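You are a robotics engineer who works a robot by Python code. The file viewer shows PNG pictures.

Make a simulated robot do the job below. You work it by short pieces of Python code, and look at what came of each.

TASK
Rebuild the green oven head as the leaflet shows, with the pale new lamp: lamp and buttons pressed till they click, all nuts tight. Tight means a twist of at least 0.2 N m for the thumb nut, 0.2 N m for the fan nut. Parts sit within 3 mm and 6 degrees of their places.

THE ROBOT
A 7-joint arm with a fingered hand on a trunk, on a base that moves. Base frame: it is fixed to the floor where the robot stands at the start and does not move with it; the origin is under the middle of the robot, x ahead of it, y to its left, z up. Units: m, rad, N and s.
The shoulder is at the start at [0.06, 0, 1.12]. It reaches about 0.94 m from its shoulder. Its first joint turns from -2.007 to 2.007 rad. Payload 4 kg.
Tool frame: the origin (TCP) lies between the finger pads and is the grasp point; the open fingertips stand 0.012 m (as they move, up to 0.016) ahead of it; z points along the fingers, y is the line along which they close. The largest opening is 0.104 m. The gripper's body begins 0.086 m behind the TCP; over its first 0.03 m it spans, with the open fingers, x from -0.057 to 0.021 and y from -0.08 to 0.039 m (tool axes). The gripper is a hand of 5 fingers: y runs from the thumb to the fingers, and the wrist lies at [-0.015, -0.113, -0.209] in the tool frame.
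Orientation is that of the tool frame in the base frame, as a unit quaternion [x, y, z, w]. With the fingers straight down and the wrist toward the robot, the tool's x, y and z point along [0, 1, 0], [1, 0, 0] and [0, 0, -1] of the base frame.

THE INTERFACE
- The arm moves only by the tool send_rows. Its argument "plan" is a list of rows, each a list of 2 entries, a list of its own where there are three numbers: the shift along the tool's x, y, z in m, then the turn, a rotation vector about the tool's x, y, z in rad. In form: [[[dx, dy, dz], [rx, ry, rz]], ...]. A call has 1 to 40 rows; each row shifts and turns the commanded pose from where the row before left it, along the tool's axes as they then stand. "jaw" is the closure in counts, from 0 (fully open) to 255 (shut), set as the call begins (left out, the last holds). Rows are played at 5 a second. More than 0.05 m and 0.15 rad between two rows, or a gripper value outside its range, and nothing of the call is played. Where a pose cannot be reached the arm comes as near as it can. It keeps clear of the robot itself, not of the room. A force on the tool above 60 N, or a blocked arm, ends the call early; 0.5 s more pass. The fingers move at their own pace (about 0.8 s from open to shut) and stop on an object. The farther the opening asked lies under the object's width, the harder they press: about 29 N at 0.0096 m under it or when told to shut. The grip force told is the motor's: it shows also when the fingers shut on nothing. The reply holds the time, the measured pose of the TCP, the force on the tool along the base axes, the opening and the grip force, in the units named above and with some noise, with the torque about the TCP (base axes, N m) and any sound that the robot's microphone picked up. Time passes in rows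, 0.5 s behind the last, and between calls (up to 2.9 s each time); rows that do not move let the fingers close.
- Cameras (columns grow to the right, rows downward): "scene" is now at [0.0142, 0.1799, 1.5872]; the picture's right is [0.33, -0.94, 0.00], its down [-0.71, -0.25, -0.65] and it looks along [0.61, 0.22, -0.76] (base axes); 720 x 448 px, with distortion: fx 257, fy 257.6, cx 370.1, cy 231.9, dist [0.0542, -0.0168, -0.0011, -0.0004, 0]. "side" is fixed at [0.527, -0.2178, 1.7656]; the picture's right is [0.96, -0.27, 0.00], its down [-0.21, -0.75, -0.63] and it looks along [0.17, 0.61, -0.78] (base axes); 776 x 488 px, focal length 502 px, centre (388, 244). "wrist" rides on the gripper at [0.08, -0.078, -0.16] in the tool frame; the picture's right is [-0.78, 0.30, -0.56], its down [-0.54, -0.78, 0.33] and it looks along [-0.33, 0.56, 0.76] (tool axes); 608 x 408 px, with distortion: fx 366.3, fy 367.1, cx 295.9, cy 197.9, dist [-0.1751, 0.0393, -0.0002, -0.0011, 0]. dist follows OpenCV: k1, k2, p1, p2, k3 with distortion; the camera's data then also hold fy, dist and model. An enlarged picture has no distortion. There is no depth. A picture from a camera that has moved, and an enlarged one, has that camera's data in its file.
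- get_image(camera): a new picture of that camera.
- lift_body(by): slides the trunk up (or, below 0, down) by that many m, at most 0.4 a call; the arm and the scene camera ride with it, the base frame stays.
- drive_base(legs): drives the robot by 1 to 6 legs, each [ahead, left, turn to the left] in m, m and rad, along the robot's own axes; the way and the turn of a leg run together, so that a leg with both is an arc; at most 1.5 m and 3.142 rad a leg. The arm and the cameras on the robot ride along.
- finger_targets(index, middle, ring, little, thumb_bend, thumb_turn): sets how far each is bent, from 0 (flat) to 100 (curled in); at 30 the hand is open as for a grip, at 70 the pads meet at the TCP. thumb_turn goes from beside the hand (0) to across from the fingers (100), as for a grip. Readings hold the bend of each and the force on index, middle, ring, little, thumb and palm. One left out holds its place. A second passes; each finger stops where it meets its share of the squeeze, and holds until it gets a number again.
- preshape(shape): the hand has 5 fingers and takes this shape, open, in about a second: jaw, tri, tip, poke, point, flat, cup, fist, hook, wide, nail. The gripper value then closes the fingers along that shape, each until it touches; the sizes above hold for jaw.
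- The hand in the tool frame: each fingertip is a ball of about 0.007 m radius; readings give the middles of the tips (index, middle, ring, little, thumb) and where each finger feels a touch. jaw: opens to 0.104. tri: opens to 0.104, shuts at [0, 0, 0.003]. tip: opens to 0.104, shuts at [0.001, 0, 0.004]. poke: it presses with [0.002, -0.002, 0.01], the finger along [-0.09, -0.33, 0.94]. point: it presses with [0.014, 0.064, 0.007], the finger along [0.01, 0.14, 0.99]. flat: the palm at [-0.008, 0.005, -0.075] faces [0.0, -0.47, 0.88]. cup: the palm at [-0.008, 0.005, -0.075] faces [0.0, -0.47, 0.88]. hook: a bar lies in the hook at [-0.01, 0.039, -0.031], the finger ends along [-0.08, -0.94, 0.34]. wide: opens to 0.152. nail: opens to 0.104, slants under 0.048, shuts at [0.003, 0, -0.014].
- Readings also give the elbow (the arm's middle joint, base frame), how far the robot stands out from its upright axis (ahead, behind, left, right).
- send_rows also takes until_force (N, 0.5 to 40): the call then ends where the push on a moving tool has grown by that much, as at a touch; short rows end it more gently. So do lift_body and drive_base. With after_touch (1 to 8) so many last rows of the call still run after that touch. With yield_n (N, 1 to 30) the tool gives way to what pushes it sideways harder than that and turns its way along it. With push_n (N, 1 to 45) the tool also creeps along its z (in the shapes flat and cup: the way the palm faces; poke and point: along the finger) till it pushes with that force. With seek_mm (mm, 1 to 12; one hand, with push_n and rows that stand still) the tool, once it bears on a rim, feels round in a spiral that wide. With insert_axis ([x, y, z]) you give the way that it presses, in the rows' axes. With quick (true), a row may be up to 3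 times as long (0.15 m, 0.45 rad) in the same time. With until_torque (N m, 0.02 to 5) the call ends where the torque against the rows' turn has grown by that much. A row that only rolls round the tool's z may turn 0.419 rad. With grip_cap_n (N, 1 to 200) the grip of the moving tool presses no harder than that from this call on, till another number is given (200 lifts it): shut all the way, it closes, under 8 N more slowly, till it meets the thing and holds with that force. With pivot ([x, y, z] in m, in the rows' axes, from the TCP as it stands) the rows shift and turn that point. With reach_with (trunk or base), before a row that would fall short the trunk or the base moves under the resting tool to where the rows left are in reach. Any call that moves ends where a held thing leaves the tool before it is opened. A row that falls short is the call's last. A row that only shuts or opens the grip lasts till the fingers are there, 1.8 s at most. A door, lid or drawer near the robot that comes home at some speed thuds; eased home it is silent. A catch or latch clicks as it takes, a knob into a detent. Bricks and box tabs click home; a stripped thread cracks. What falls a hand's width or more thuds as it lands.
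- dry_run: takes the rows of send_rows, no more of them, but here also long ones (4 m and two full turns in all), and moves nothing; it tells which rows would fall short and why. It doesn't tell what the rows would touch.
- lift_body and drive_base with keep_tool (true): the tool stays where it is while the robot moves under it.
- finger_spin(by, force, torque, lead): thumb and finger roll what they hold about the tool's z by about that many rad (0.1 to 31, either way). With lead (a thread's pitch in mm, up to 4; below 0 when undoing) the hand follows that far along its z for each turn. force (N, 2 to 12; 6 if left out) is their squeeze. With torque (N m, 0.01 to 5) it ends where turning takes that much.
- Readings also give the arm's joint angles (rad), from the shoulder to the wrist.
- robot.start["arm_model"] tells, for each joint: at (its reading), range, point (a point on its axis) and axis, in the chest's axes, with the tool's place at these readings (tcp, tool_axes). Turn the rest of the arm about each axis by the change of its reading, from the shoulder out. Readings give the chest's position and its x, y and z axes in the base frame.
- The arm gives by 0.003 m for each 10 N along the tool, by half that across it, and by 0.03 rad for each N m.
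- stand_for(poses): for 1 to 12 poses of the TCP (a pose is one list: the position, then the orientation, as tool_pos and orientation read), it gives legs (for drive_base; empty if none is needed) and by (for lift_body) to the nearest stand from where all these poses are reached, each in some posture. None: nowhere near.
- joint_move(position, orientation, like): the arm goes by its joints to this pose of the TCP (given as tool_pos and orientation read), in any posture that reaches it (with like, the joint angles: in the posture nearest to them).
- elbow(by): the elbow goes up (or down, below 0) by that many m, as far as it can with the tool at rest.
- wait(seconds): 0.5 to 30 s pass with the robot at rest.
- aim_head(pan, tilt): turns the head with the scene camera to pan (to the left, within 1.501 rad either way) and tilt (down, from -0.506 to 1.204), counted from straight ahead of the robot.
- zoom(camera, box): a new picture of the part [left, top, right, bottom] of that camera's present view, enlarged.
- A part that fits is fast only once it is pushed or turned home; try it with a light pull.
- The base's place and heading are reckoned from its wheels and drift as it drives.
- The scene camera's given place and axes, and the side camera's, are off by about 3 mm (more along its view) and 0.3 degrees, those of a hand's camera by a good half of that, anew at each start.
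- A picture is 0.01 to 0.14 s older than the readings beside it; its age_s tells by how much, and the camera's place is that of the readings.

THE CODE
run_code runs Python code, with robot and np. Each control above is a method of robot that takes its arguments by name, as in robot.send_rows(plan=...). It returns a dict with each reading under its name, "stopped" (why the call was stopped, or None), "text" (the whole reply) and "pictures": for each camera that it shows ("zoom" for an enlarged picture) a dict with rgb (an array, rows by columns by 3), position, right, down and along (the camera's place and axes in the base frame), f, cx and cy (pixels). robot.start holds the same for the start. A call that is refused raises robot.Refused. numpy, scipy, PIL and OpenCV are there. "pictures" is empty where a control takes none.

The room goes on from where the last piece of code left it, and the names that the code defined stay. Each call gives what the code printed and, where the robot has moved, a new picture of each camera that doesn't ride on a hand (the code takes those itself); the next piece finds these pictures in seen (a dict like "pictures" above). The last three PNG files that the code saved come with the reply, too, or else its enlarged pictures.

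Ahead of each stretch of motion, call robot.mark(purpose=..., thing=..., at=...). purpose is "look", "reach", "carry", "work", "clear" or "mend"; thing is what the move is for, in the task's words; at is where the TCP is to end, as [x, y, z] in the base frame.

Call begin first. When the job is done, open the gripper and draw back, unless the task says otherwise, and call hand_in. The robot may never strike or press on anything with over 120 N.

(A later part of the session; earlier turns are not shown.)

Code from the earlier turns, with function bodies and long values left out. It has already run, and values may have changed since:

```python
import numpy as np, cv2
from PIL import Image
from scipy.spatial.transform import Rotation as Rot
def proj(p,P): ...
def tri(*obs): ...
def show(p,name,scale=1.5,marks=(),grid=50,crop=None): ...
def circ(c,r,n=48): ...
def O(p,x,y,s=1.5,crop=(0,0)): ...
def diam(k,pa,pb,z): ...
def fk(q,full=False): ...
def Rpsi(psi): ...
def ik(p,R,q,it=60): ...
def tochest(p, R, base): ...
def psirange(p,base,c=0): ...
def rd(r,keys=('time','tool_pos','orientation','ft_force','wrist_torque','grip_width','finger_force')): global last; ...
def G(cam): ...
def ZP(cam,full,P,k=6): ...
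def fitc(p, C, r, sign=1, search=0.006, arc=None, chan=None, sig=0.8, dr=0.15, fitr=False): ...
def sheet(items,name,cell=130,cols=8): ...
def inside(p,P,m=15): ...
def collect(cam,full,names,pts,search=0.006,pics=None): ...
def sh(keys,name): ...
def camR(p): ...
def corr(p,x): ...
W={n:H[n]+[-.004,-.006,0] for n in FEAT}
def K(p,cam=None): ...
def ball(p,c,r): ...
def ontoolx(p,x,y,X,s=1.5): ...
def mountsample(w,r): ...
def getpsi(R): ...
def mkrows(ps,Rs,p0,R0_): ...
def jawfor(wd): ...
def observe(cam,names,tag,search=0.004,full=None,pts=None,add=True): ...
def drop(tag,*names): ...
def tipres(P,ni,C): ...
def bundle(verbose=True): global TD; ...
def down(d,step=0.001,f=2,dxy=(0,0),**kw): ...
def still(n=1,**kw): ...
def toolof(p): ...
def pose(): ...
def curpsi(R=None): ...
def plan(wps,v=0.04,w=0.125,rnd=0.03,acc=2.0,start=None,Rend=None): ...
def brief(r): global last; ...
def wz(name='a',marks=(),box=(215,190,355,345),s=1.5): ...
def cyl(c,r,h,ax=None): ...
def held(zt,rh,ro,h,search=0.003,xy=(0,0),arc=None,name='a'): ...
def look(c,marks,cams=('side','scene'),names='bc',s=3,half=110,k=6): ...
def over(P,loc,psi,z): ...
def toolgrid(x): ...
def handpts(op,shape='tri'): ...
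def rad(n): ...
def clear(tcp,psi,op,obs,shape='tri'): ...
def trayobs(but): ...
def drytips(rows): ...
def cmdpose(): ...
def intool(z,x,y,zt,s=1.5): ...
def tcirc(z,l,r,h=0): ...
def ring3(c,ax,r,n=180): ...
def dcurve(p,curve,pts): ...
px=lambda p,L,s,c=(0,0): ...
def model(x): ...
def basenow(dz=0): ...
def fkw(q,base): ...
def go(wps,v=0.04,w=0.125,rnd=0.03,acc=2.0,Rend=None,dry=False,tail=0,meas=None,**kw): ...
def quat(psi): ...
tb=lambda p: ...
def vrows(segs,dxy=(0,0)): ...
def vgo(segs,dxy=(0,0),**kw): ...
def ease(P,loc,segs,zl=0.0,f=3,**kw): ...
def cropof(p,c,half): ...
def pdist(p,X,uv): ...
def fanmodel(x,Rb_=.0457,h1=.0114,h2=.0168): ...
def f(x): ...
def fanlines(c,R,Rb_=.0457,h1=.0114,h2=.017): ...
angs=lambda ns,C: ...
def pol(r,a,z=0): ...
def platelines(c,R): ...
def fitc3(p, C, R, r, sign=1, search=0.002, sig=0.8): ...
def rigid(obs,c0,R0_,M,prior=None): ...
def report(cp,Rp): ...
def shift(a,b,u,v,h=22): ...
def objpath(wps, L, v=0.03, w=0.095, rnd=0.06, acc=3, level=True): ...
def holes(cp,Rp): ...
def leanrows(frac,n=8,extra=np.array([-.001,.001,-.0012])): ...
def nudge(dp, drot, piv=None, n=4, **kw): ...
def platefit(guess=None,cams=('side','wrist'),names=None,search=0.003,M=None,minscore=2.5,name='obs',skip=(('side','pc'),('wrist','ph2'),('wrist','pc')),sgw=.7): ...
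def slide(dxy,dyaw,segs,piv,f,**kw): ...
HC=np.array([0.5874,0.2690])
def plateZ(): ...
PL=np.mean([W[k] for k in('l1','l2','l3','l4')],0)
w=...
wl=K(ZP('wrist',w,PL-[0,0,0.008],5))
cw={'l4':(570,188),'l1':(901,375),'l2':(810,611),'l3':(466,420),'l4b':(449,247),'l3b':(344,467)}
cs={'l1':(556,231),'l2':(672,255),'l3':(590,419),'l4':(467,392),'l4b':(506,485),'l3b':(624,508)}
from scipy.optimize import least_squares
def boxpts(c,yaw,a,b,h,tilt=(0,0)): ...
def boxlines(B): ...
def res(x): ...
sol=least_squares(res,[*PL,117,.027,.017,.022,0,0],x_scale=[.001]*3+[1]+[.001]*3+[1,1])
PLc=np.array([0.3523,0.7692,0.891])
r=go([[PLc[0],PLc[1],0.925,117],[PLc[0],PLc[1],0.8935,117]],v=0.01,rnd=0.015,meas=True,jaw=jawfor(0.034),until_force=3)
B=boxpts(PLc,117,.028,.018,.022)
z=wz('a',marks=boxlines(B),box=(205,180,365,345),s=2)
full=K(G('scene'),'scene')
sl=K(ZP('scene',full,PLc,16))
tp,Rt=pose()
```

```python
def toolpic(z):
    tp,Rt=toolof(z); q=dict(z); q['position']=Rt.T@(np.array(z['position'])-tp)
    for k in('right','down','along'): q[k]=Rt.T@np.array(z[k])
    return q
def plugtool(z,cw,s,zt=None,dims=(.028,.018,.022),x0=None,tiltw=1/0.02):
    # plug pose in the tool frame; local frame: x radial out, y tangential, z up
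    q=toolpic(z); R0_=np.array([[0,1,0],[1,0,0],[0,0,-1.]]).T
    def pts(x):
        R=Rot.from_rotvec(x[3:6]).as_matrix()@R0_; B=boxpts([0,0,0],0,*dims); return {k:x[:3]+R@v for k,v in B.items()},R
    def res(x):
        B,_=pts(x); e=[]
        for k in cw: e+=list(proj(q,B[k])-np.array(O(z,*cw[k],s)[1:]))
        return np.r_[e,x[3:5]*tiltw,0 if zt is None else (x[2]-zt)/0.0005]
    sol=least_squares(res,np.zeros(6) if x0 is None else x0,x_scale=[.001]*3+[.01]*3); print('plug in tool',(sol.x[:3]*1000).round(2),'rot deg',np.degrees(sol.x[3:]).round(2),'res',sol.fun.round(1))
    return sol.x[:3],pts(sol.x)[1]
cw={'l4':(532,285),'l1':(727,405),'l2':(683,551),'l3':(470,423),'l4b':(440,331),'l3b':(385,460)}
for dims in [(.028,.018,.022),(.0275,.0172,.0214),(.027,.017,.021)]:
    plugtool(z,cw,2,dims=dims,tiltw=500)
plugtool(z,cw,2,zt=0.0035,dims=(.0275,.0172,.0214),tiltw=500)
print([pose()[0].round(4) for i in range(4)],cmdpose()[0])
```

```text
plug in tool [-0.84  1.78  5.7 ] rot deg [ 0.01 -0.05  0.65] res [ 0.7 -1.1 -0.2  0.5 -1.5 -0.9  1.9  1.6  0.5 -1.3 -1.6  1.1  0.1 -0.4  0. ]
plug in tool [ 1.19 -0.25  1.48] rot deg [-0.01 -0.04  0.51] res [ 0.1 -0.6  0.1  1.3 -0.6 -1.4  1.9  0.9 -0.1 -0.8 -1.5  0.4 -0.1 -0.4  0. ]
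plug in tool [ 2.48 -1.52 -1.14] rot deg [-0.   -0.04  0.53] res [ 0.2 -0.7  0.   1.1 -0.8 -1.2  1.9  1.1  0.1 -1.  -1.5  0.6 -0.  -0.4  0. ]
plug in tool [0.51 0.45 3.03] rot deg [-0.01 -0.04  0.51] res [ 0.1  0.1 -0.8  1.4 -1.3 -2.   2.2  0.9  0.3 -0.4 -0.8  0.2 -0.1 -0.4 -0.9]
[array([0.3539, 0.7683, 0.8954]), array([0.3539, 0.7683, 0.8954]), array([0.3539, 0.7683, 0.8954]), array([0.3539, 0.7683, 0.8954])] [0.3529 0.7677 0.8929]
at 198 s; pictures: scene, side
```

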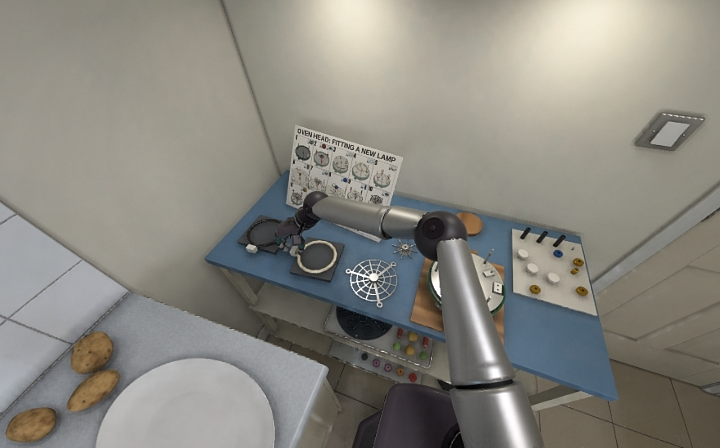

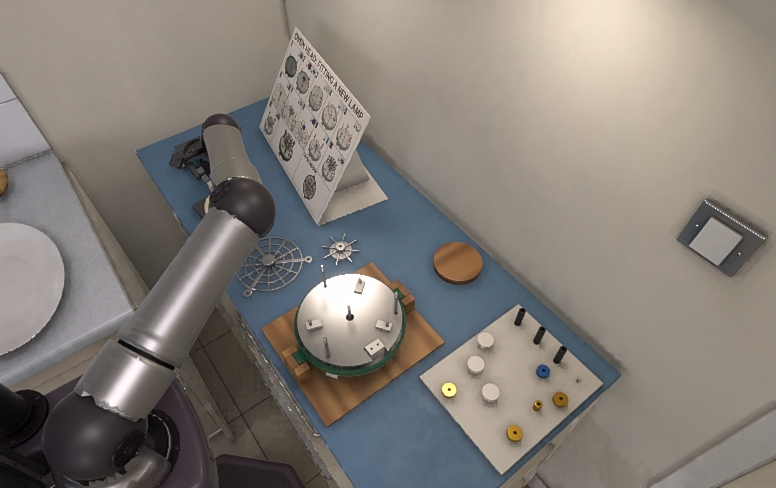

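```python
r=vgo([(0.004,0.002)],until_force=3)
print(pose()[0])
r=still(2,jaw=255,grip_cap_n=20)
print(r['fingertips'],r.get('touch'))
z=wz('a',box=(205,180,365,345),s=2)
full=K(G('scene'),'scene'); sl=K(ZP('scene',full,PLc,16)); tp,Rt=pose()
show(sl,'b',1.6,marks=[ball(sl,tp+Rt@np.array(t),.0065) for t in last['fingertips']]); print(tp)
```

```text
t=198.5 p=[0.3539 0.7694 0.8894] psi=117.2 tilt=[0.001 0.002] F=[0.5, 0.1, 0.2] T=[0.02, 0.0, 0.02] w=0.0325 gf=0.0 ff=[0.0, 0.0, 0.0, 0.0, 0.0, 0.0]
[0.3538 0.7701 0.8886]
t=200.3 p=[0.3539 0.7693 0.8892] psi=117.2 tilt=[-0.001  0.004] F=[0.3, 0.1, -0.2] T=[0.01, 0.01, 0.01] w=0.0121 gf=20.3 ff=[9.3, 9.8, 0.1, 0.0, 20.7, 0.0]
   ! ['mean force: [-0.14, -0.05, 0.05]', 'touch: [[0.0082, 0.0089, 0.0038], [-0.0097, 0.009, 0.0048], -, -, [-0.0012, -0.0094, 0.0039]]']
[[0.0074, 0.0133, 0.0043], [-0.0104, 0.0129, 0.0033], [-0.025, -0.0067, -0.0623], [-0.0365, -0.008, -0.0678], [0.0, -0.0141, 0.0022]] [[0.0082, 0.0089, 0.0038], [-0.0097, 0.009, 0.0048], None, None, [-0.0012, -0.0094, 0.0039]]
[0.3539 0.77   0.8885]
at 200 s; pictures: scene, side, a.png, b.png
```

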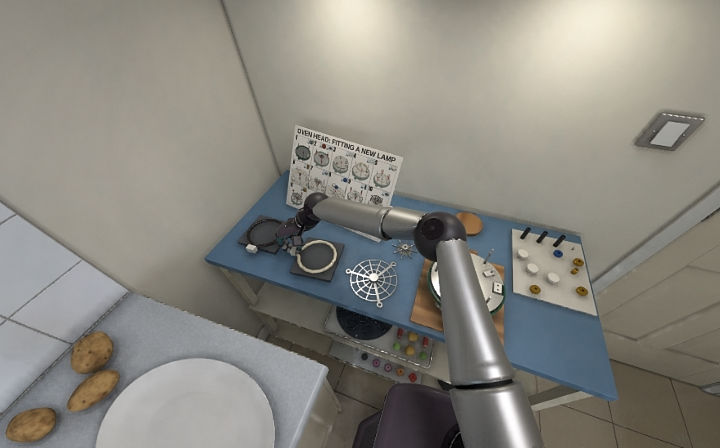

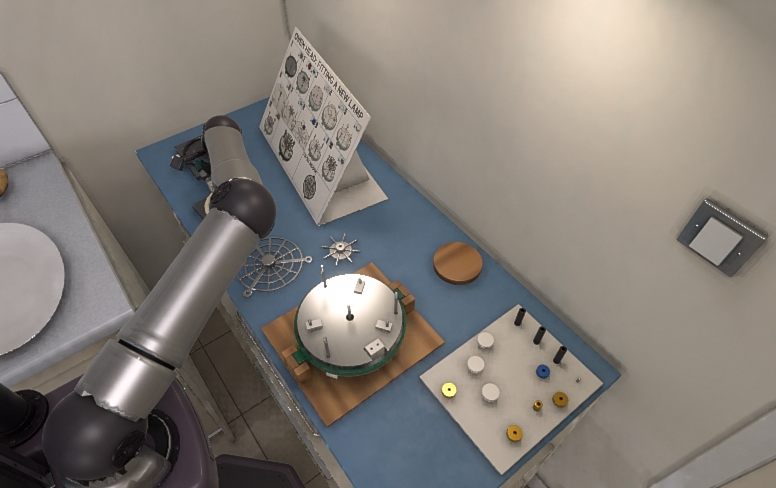

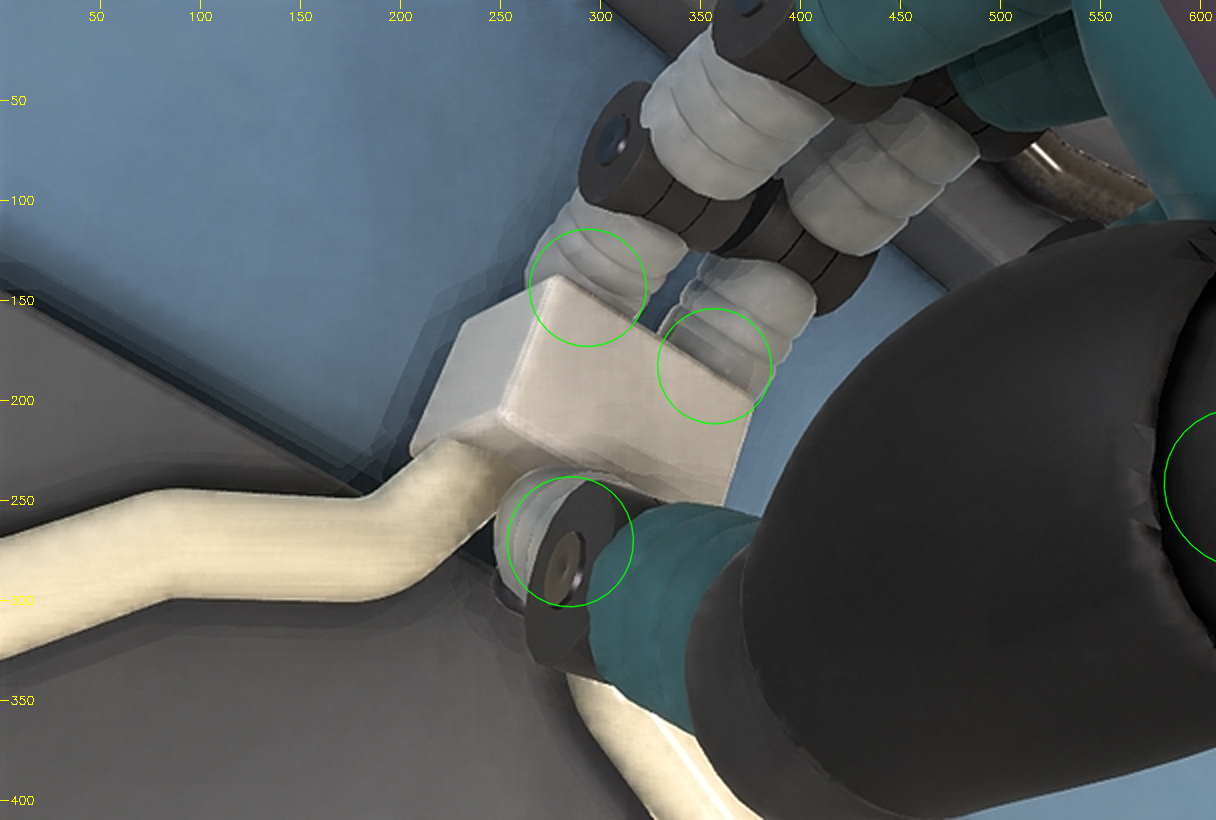

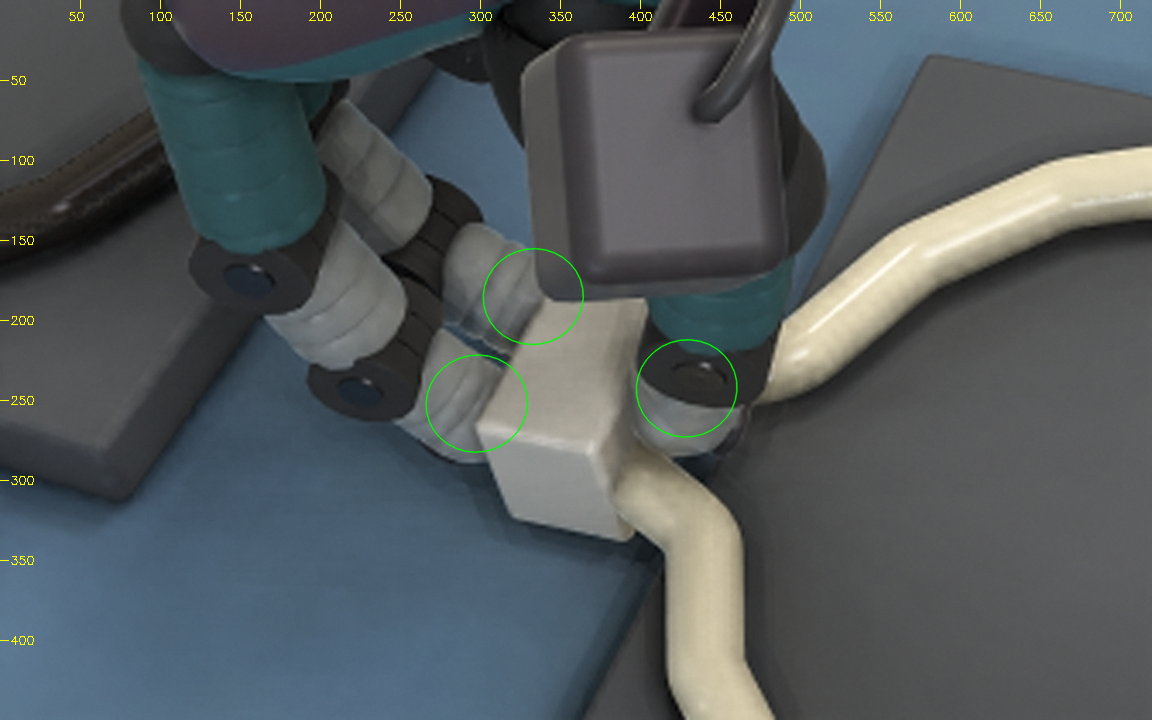

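```python
w0=K(G('wrist'),'wrist'); z0=z
robot.mark(purpose='carry',thing='pale new lamp',at=[0.6166,0.1935,0.965])
r=vgo([(-0.008,0.004),(-0.05,0.0125)])
print(r['fingertips'],r.get('touch'))
z=wz('a',box=(205,180,365,345),s=2)
w1=K(G('wrist'),'wrist')
Image.fromarray(cv2.resize(((w0['rgb'].astype(int)+w1['rgb'])//2).astype(np.uint8),None,fx=2,fy=2,interpolation=cv2.INTER_CUBIC)).save('c.png')
full=K(G('scene'),'scene'); tp,Rt=pose(); sl=K(ZP('scene',full,tp+Rt@[0,-0.05,0.01],8)); show(sl,'b',1.6)
```

```text
t=202.1 p=[0.3528 0.7666 0.946 ] psi=117.2 tilt=[-0.     0.002] F=[0.3, -0.5, 0.4] T=[0.0, 0.01, 0.03] w=0.012 gf=19.8 ff=[9.0, 9.6, 0.0, 0.0, 20.0, 0.1]
   ! ['touch: [[0.0073, 0.0087, 0.0046], [-0.0102, 0.0084, 0.0033], -, -, [-0.0009, -0.0108, 0.0034]]']
[[0.0074, 0.0133, 0.0043], [-0.0104, 0.0129, 0.0033], [-0.0246, -0.0042, -0.0652], [-0.037, -0.0065, -0.0721], [0.0, -0.0141, 0.0022]] [[0.0073, 0.0087, 0.0046], [-0.0102, 0.0084, 0.0033], None, None, [-0.0009, -0.0108, 0.0034]]
at 202 s; pictures: scene, side, a.png, c.png, b.png
```

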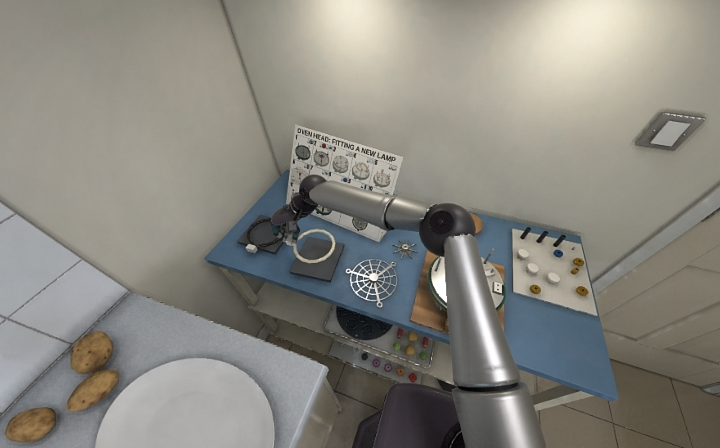

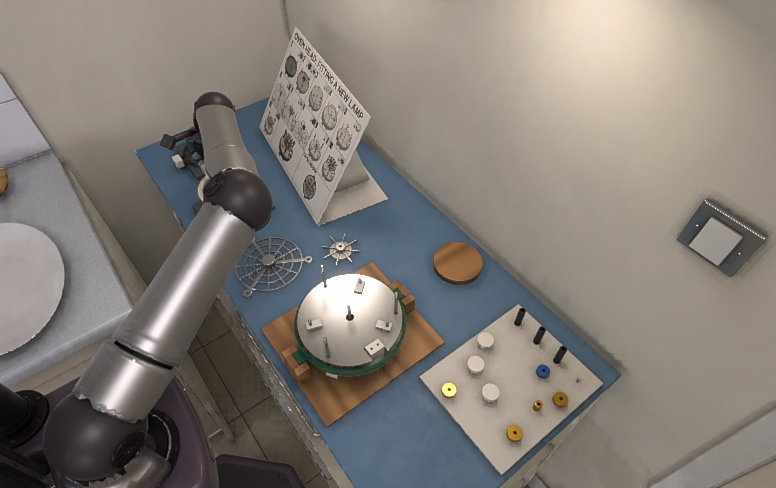

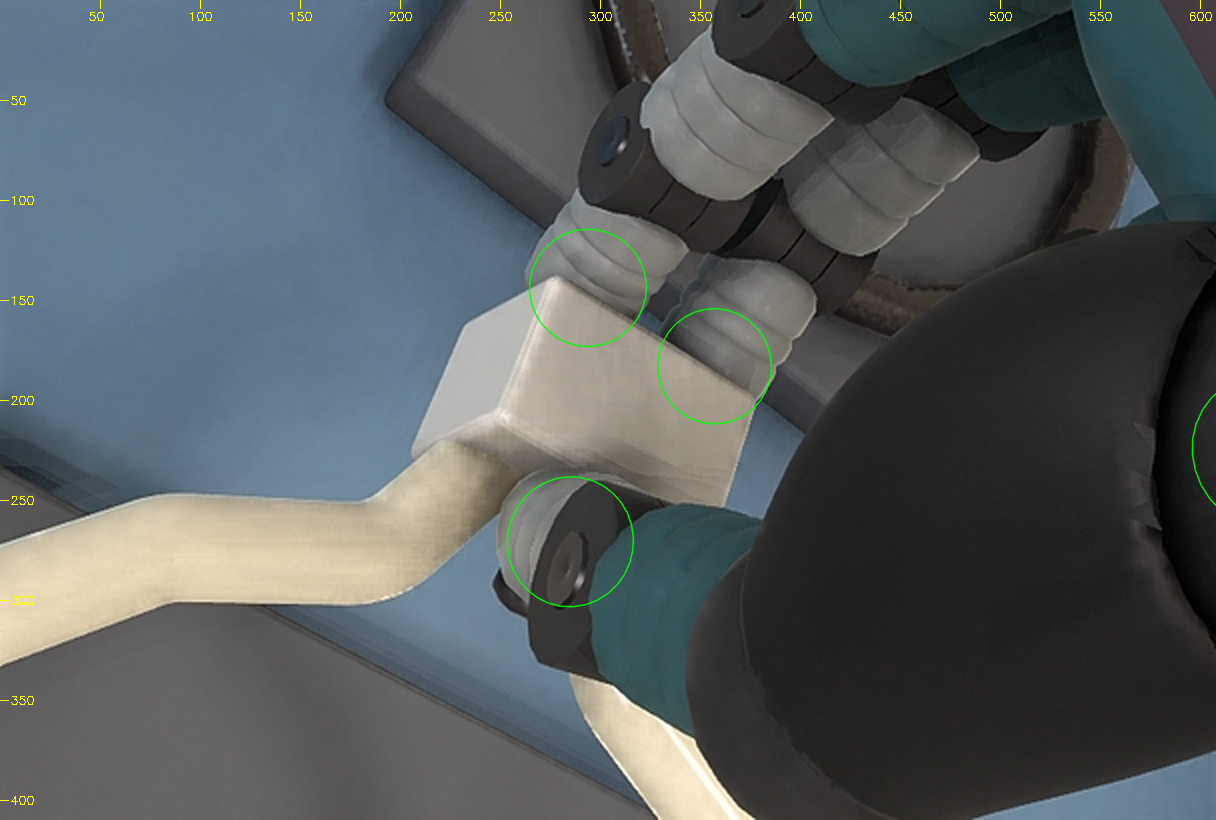

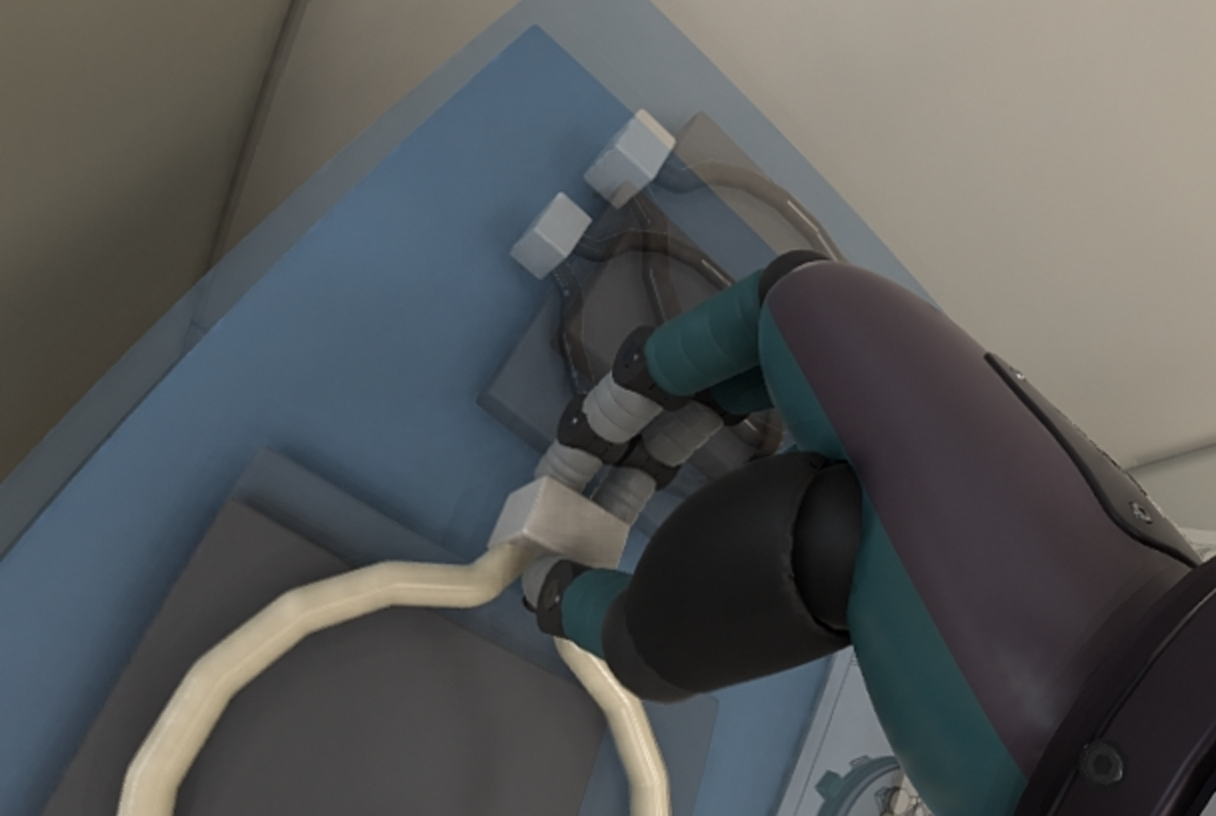

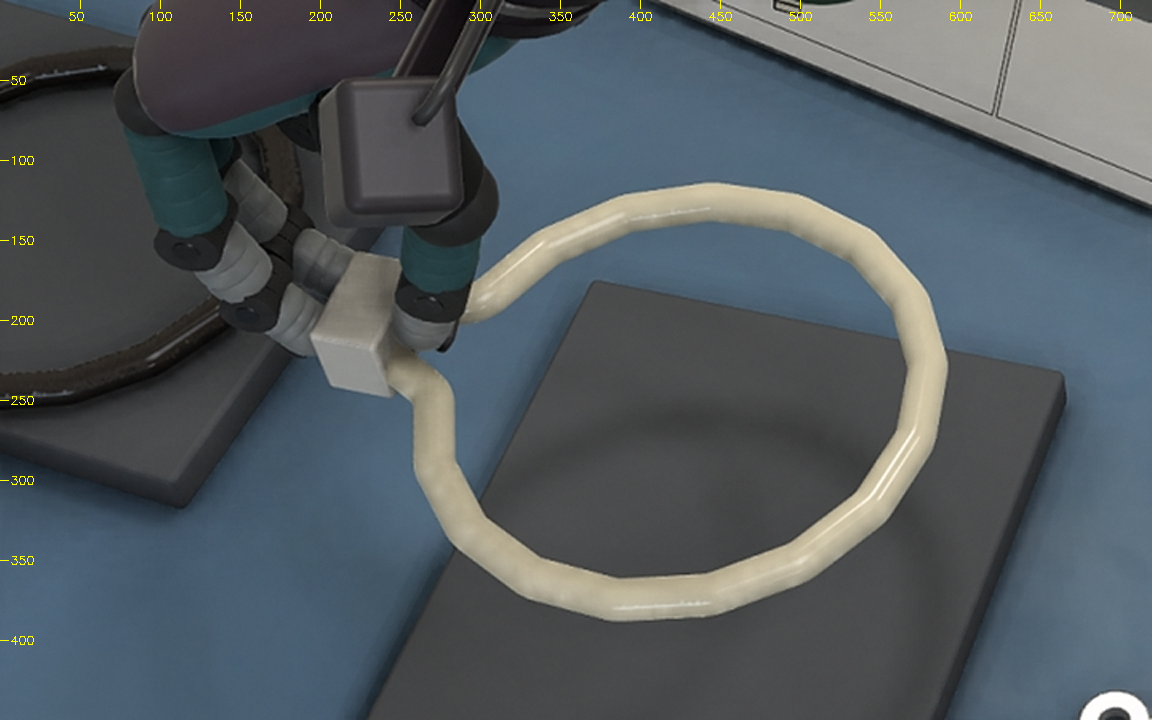

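```python
SK=(W['h1']+W['h2'])/2; print(SK,np.degrees(np.arctan2(*(W['h1']-W['h2'])[1::-1]))-90, np.degrees(np.arctan2(*(SK[:2]-HC)[::-1])),np.linalg.norm(SK[:2]-HC),np.linalg.norm(W['h1']-W['h2']))
Bs=boxpts(SK,-69,.030,.020,.008)
ss=K(ZP('side',K(G('side'),'side'),SK,12)); show(ss,'a',1.5,marks=boxlines(Bs)+[circ(W['h1'],.0025),circ(W['h2'],.0025)])
sc=K(ZP('scene',K(G('scene'),'scene'),SK,12)); show(sc,'b',1.5,marks=boxlines(Bs)+[circ(W['h1'],.0025),circ(W['h2'],.0025)])
tp,Rt=pose()
wps=[[tp[0]+0.02,tp[1]-0.05,1.06,100],[SK[0],SK[1],1.06,-69],[SK[0],SK[1],0.995,-69]]
go(wps,v=0.035,w=0.115,rnd=0.025,acc=3,dry=True)
```

```text
[0.6166 0.1935 0.9441] -68.81203388213615 -68.8383412163433 0.08099253230320942 0.013996164892147502
34 every row is in reach
fingertips at the last pose, as now bent (base frame): [[0.628, 0.184, 0.991], [0.611, 0.178, 0.991], [0.591, 0.188, 1.061], [0.579, 0.186, 1.066], [0.611, 0.206, 0.992]]
at 202 s; pictures: scene, side, a.png, b.png
```

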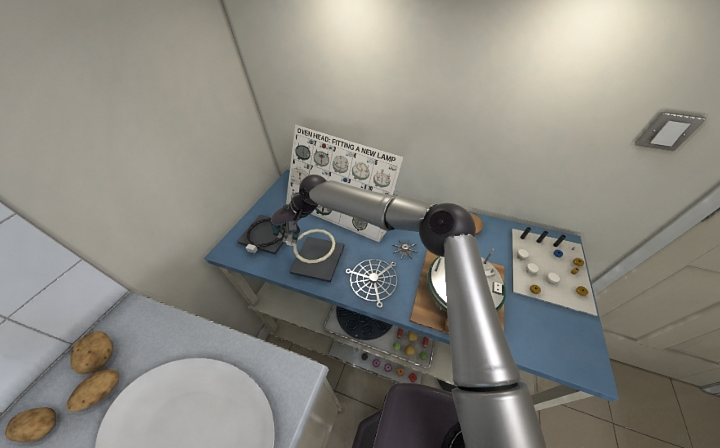

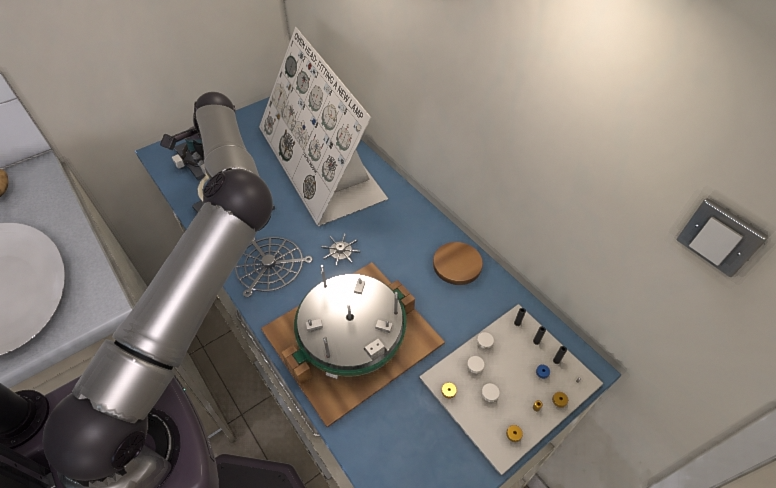

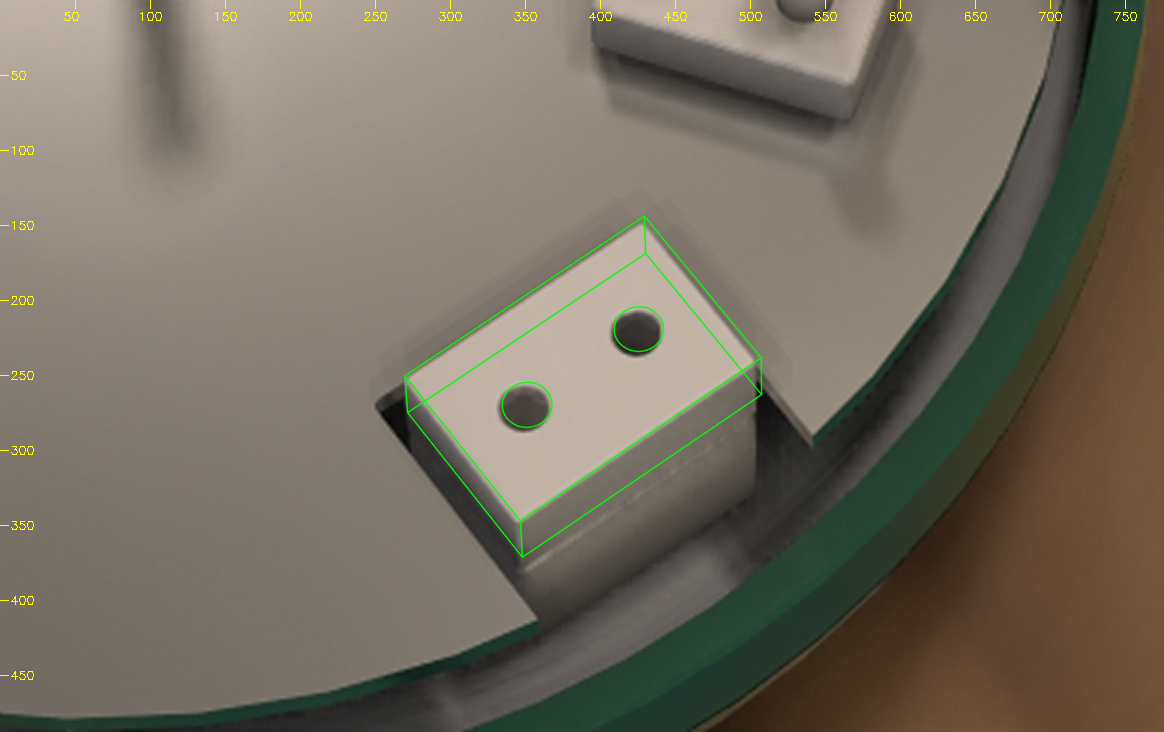

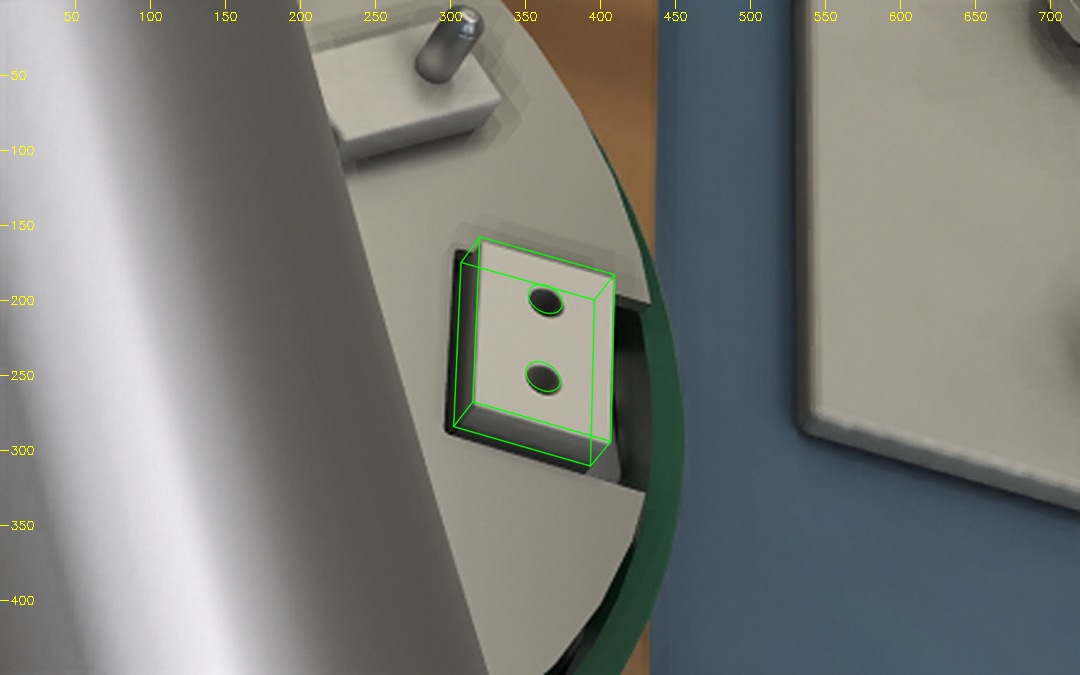

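```python
wps=[[tp[0]+0.02,tp[1]-0.05,1.06,100],[SK[0],SK[1],1.06,-68.8],[SK[0],SK[1],0.99,-68.8]]
r=go(wps,v=0.035,w=0.115,rnd=0.025,acc=3)
print(r['fingertips'],r.get('touch'))
SK[2]=0.9436
Bs=boxpts(SK,-68.8,.030,.020,.008)
z=wz('a',box=(185,200,345,365),s=2,marks=boxlines(Bs)[:1]+[circ(W['h1'],.0025),circ(W['h2'],.0025)])
tp,Rt=pose(); print(tp)
ss=K(ZP('side',K(G('side'),'side'),(SK+tp)/2,12)); show(ss,'b',1.5)
sc=K(ZP('scene',K(G('scene'),'scene'),(SK+tp)/2,12)); show(sc,'c',1.5)
```

```text
t=210.1 p=[0.6182 0.1925 0.9898] psi=-68.7 tilt=[ 0.    -0.002] F=[-0.5, 0.3, -1.1] T=[-0.03, -0.03, -0.01] w=0.0118 gf=20.7 ff=[8.7, 10.0, 0.0, 0.0, 19.6, 0.0]
   ! ['touch: [[0.0083, 0.0085, 0.0043], [-0.0102, 0.0094, 0.0035], -, -, [-0.0019, -0.0106, 0.0032]]']
   q [-0.234, 0.421, -0.045, 1.906, -0.716, 1.073, 2.182]
[[0.0074, 0.0133, 0.0043], [-0.0104, 0.0129, 0.0033], [-0.0246, -0.0042, -0.0652], [-0.037, -0.0065, -0.0721], [-0.0014, -0.0139, 0.0028]] [[0.0083, 0.0085, 0.0043], [-0.0102, 0.0094, 0.0035], None, None, [-0.0019, -0.0106, 0.0032]]
[0.6179 0.1941 0.9915]
at 210 s; pictures: scene, side, a.png, b.png, c.png
```

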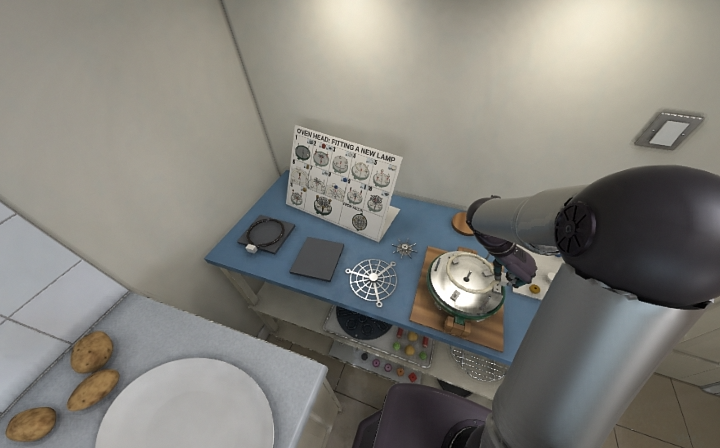

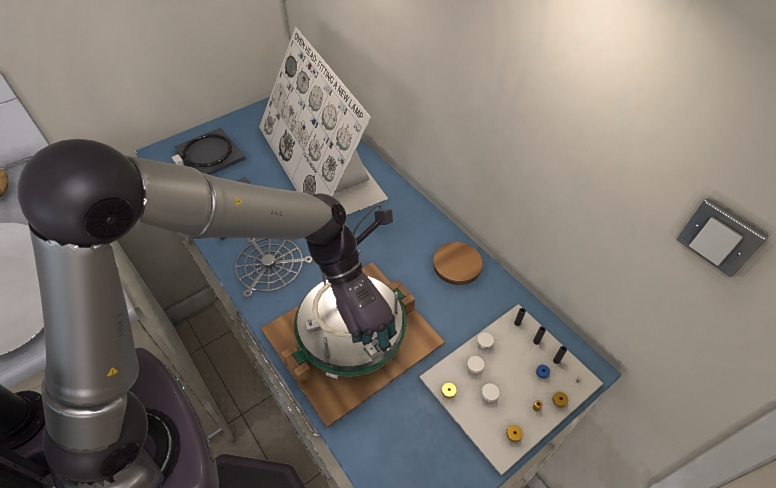

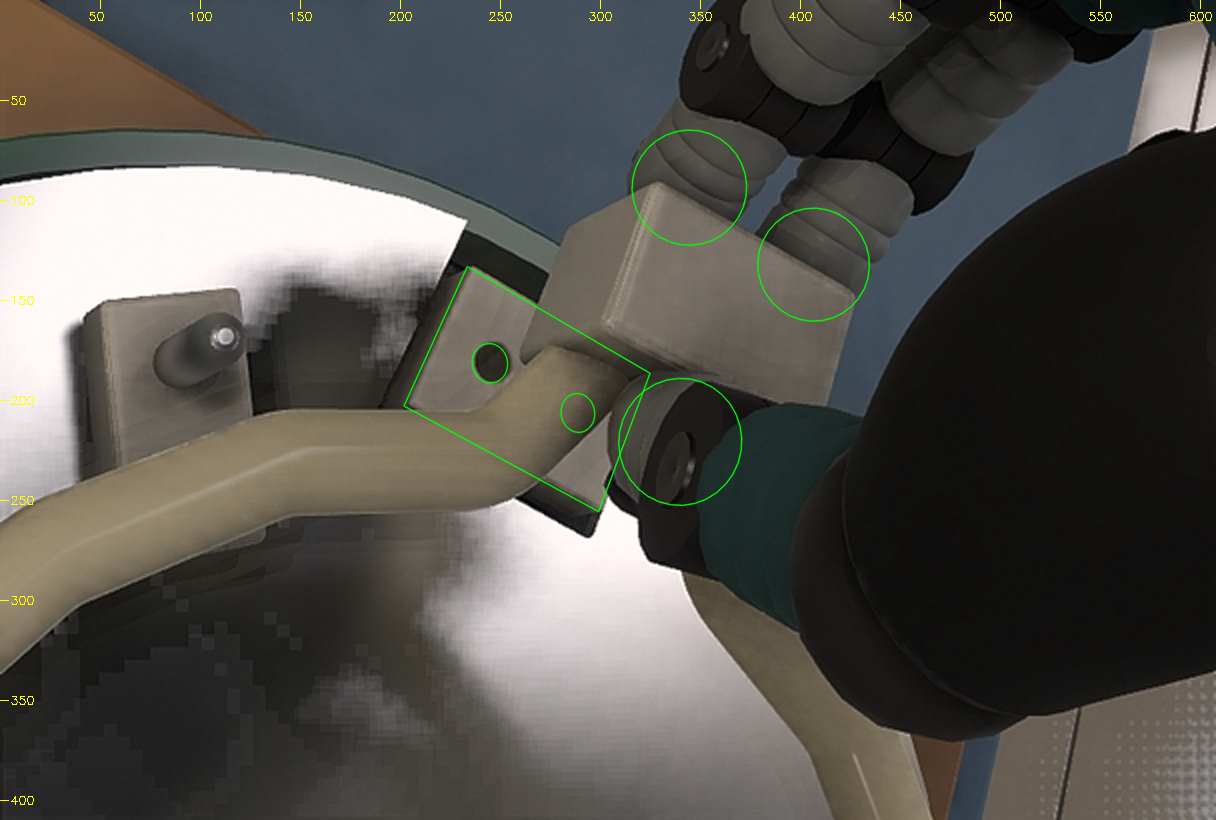

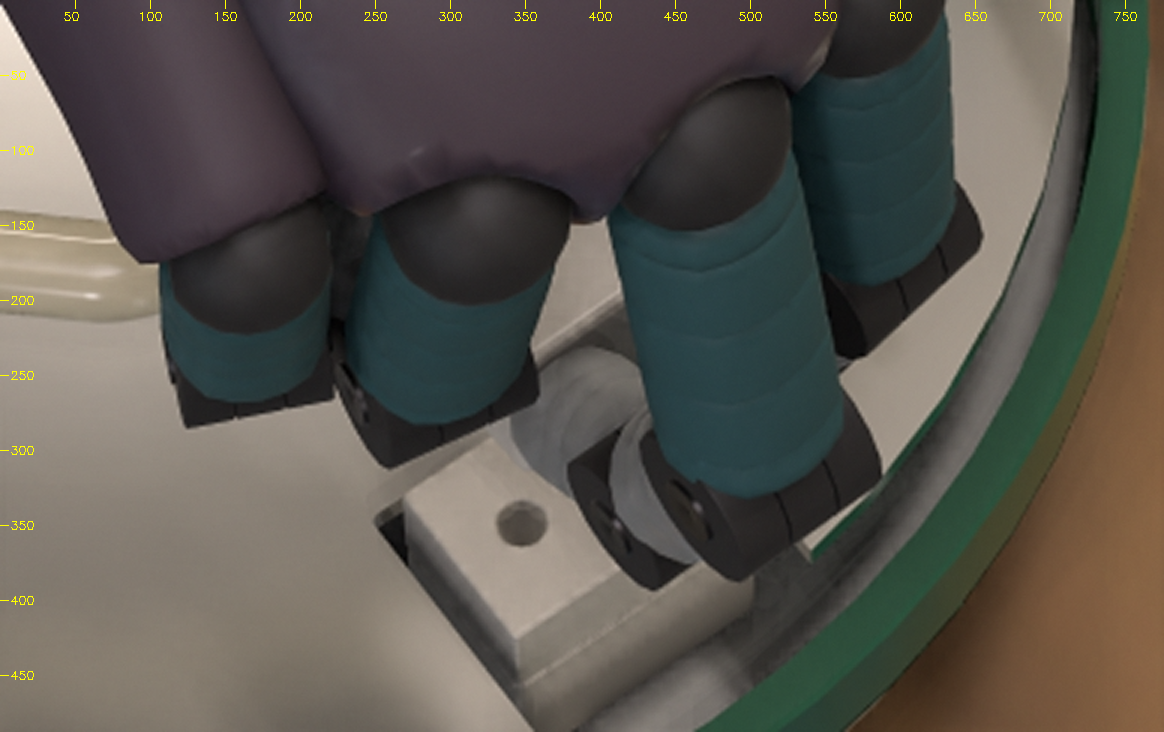

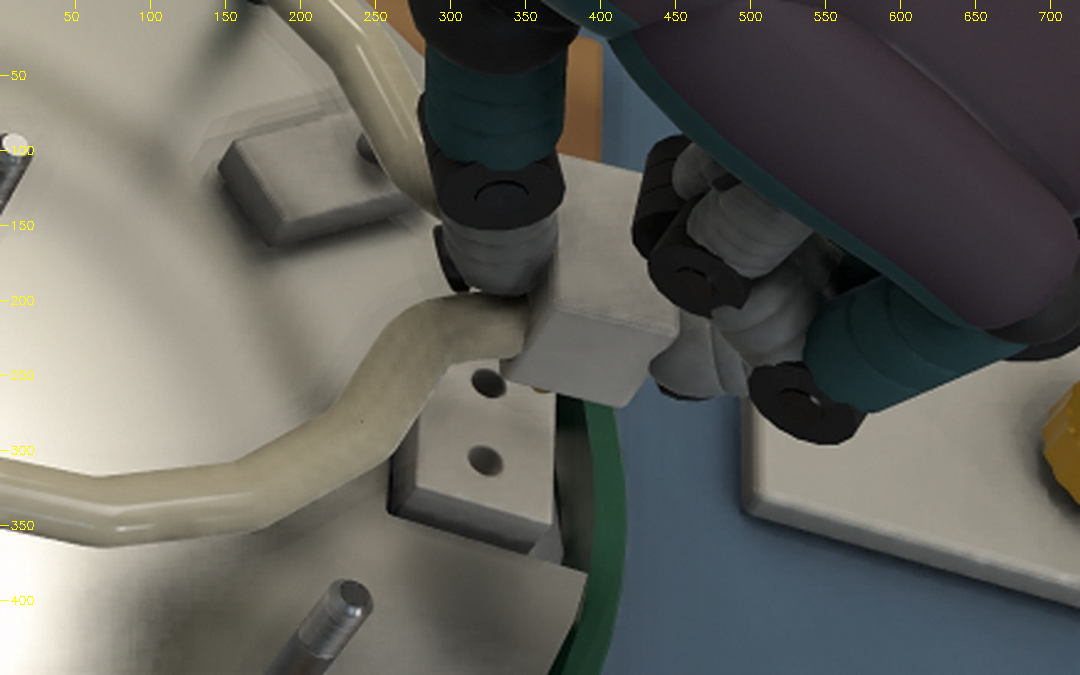

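```python
cw={'l4':(655,180),'l1':(855,294),'l3':(603,324),'l4b':(568,226),'l3b':(518,357)}
cs={'l2':(553,305),'l1':(678,337),'l2b':(500,373),'l1b':(623,409)}
H1=SK+0.007*np.array([np.cos(np.radians(21.2)),np.sin(np.radians(21.2)),0]); H2=2*SK-H1
ow=np.array(O(z,491,362,2)[1:])-proj(z,H1); osn=(np.array(O(sc,488,382,1.5)[1:])-proj(sc,H1)+np.array(O(sc,485,461,1.5)[1:])-proj(sc,H2))/2; print(ow,osn)
def fitplug(views,x0,dims=(.028,.018,.022),free=False):
    def res(x):
        B=boxpts(x[:3],x[3],*(x[6:9] if free else dims),tilt=x[4:6]); e=[]
        for p,c,s,o in views:
            for k in c: e+=list(proj(p,B[k])+o-np.array(O(p,*c[k],s)[1:]))
        return np.r_[e,(x[6:9]-dims)/0.0005]
    sol=least_squares(res,np.r_[x0,dims],x_scale=[.001]*3+[1]+[.01]*2+[.001]*3); x=sol.x
    print('top',x[:3].round(4),'yaw',x[3].round(2),'tilt deg',np.degrees(x[4:6]).round(2),x[6:].round(4),sol.fun.round(1)); return x
x=fitplug([(z,cw,2,ow),(sc,cs,1.5,osn)],[*tp,-68.8,0,0],free=True)
Bp=boxpts(x[:3],x[3],*x[6:9],tilt=x[4:6])
Rl=Rot.from_euler('z',x[3],degrees=True).as_matrix()@Rot.from_rotvec([x[4],x[5],0]).as_matrix()
print('pin mid',(x[:3]+Rl@[0,0,-0.030]).round(4),SK)
def lampring(c,R,rr=0.063,d=0.081): return c+circ([-d,0,-0.011],rr)@R.T
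show(z,'a',2,marks=boxlines(Bp))
fs=K(G('scene'),'scene'); s2=K(ZP('scene',fs,[HC[0],HC[1]-0.01,0.97],6)); show(s2,'b',1.7,marks=[lampring(x[:3],Rl)]+boxlines(Bp))
s3=K(ZP('side',K(G('side'),'side'),[HC[0],HC[1]-0.01,0.97],5)); show(s3,'c',1.5,marks=[lampring(x[:3],Rl)])
```

```text
[ 1.5265 -0.6582] [1.6602 1.4906]
top [0.6183 0.1945 0.994 ] yaw -67.31 tilt deg [-0.97  0.13] [0.0276 0.0173 0.0204] [ 0.6 -0.4 -0.2  0.8  0.3 -0.5  0.2 -0.7 -1.1  0.9  0.1 -0.6  0.9 -0.5 -0.4  2.1 -0.3 -0.8 -0.7 -1.4 -3.1]
pin mid [0.6178 0.1944 0.964 ] [0.6166 0.1935 0.9436]
at 210 s; pictures: a.png, b.png, c.png
```

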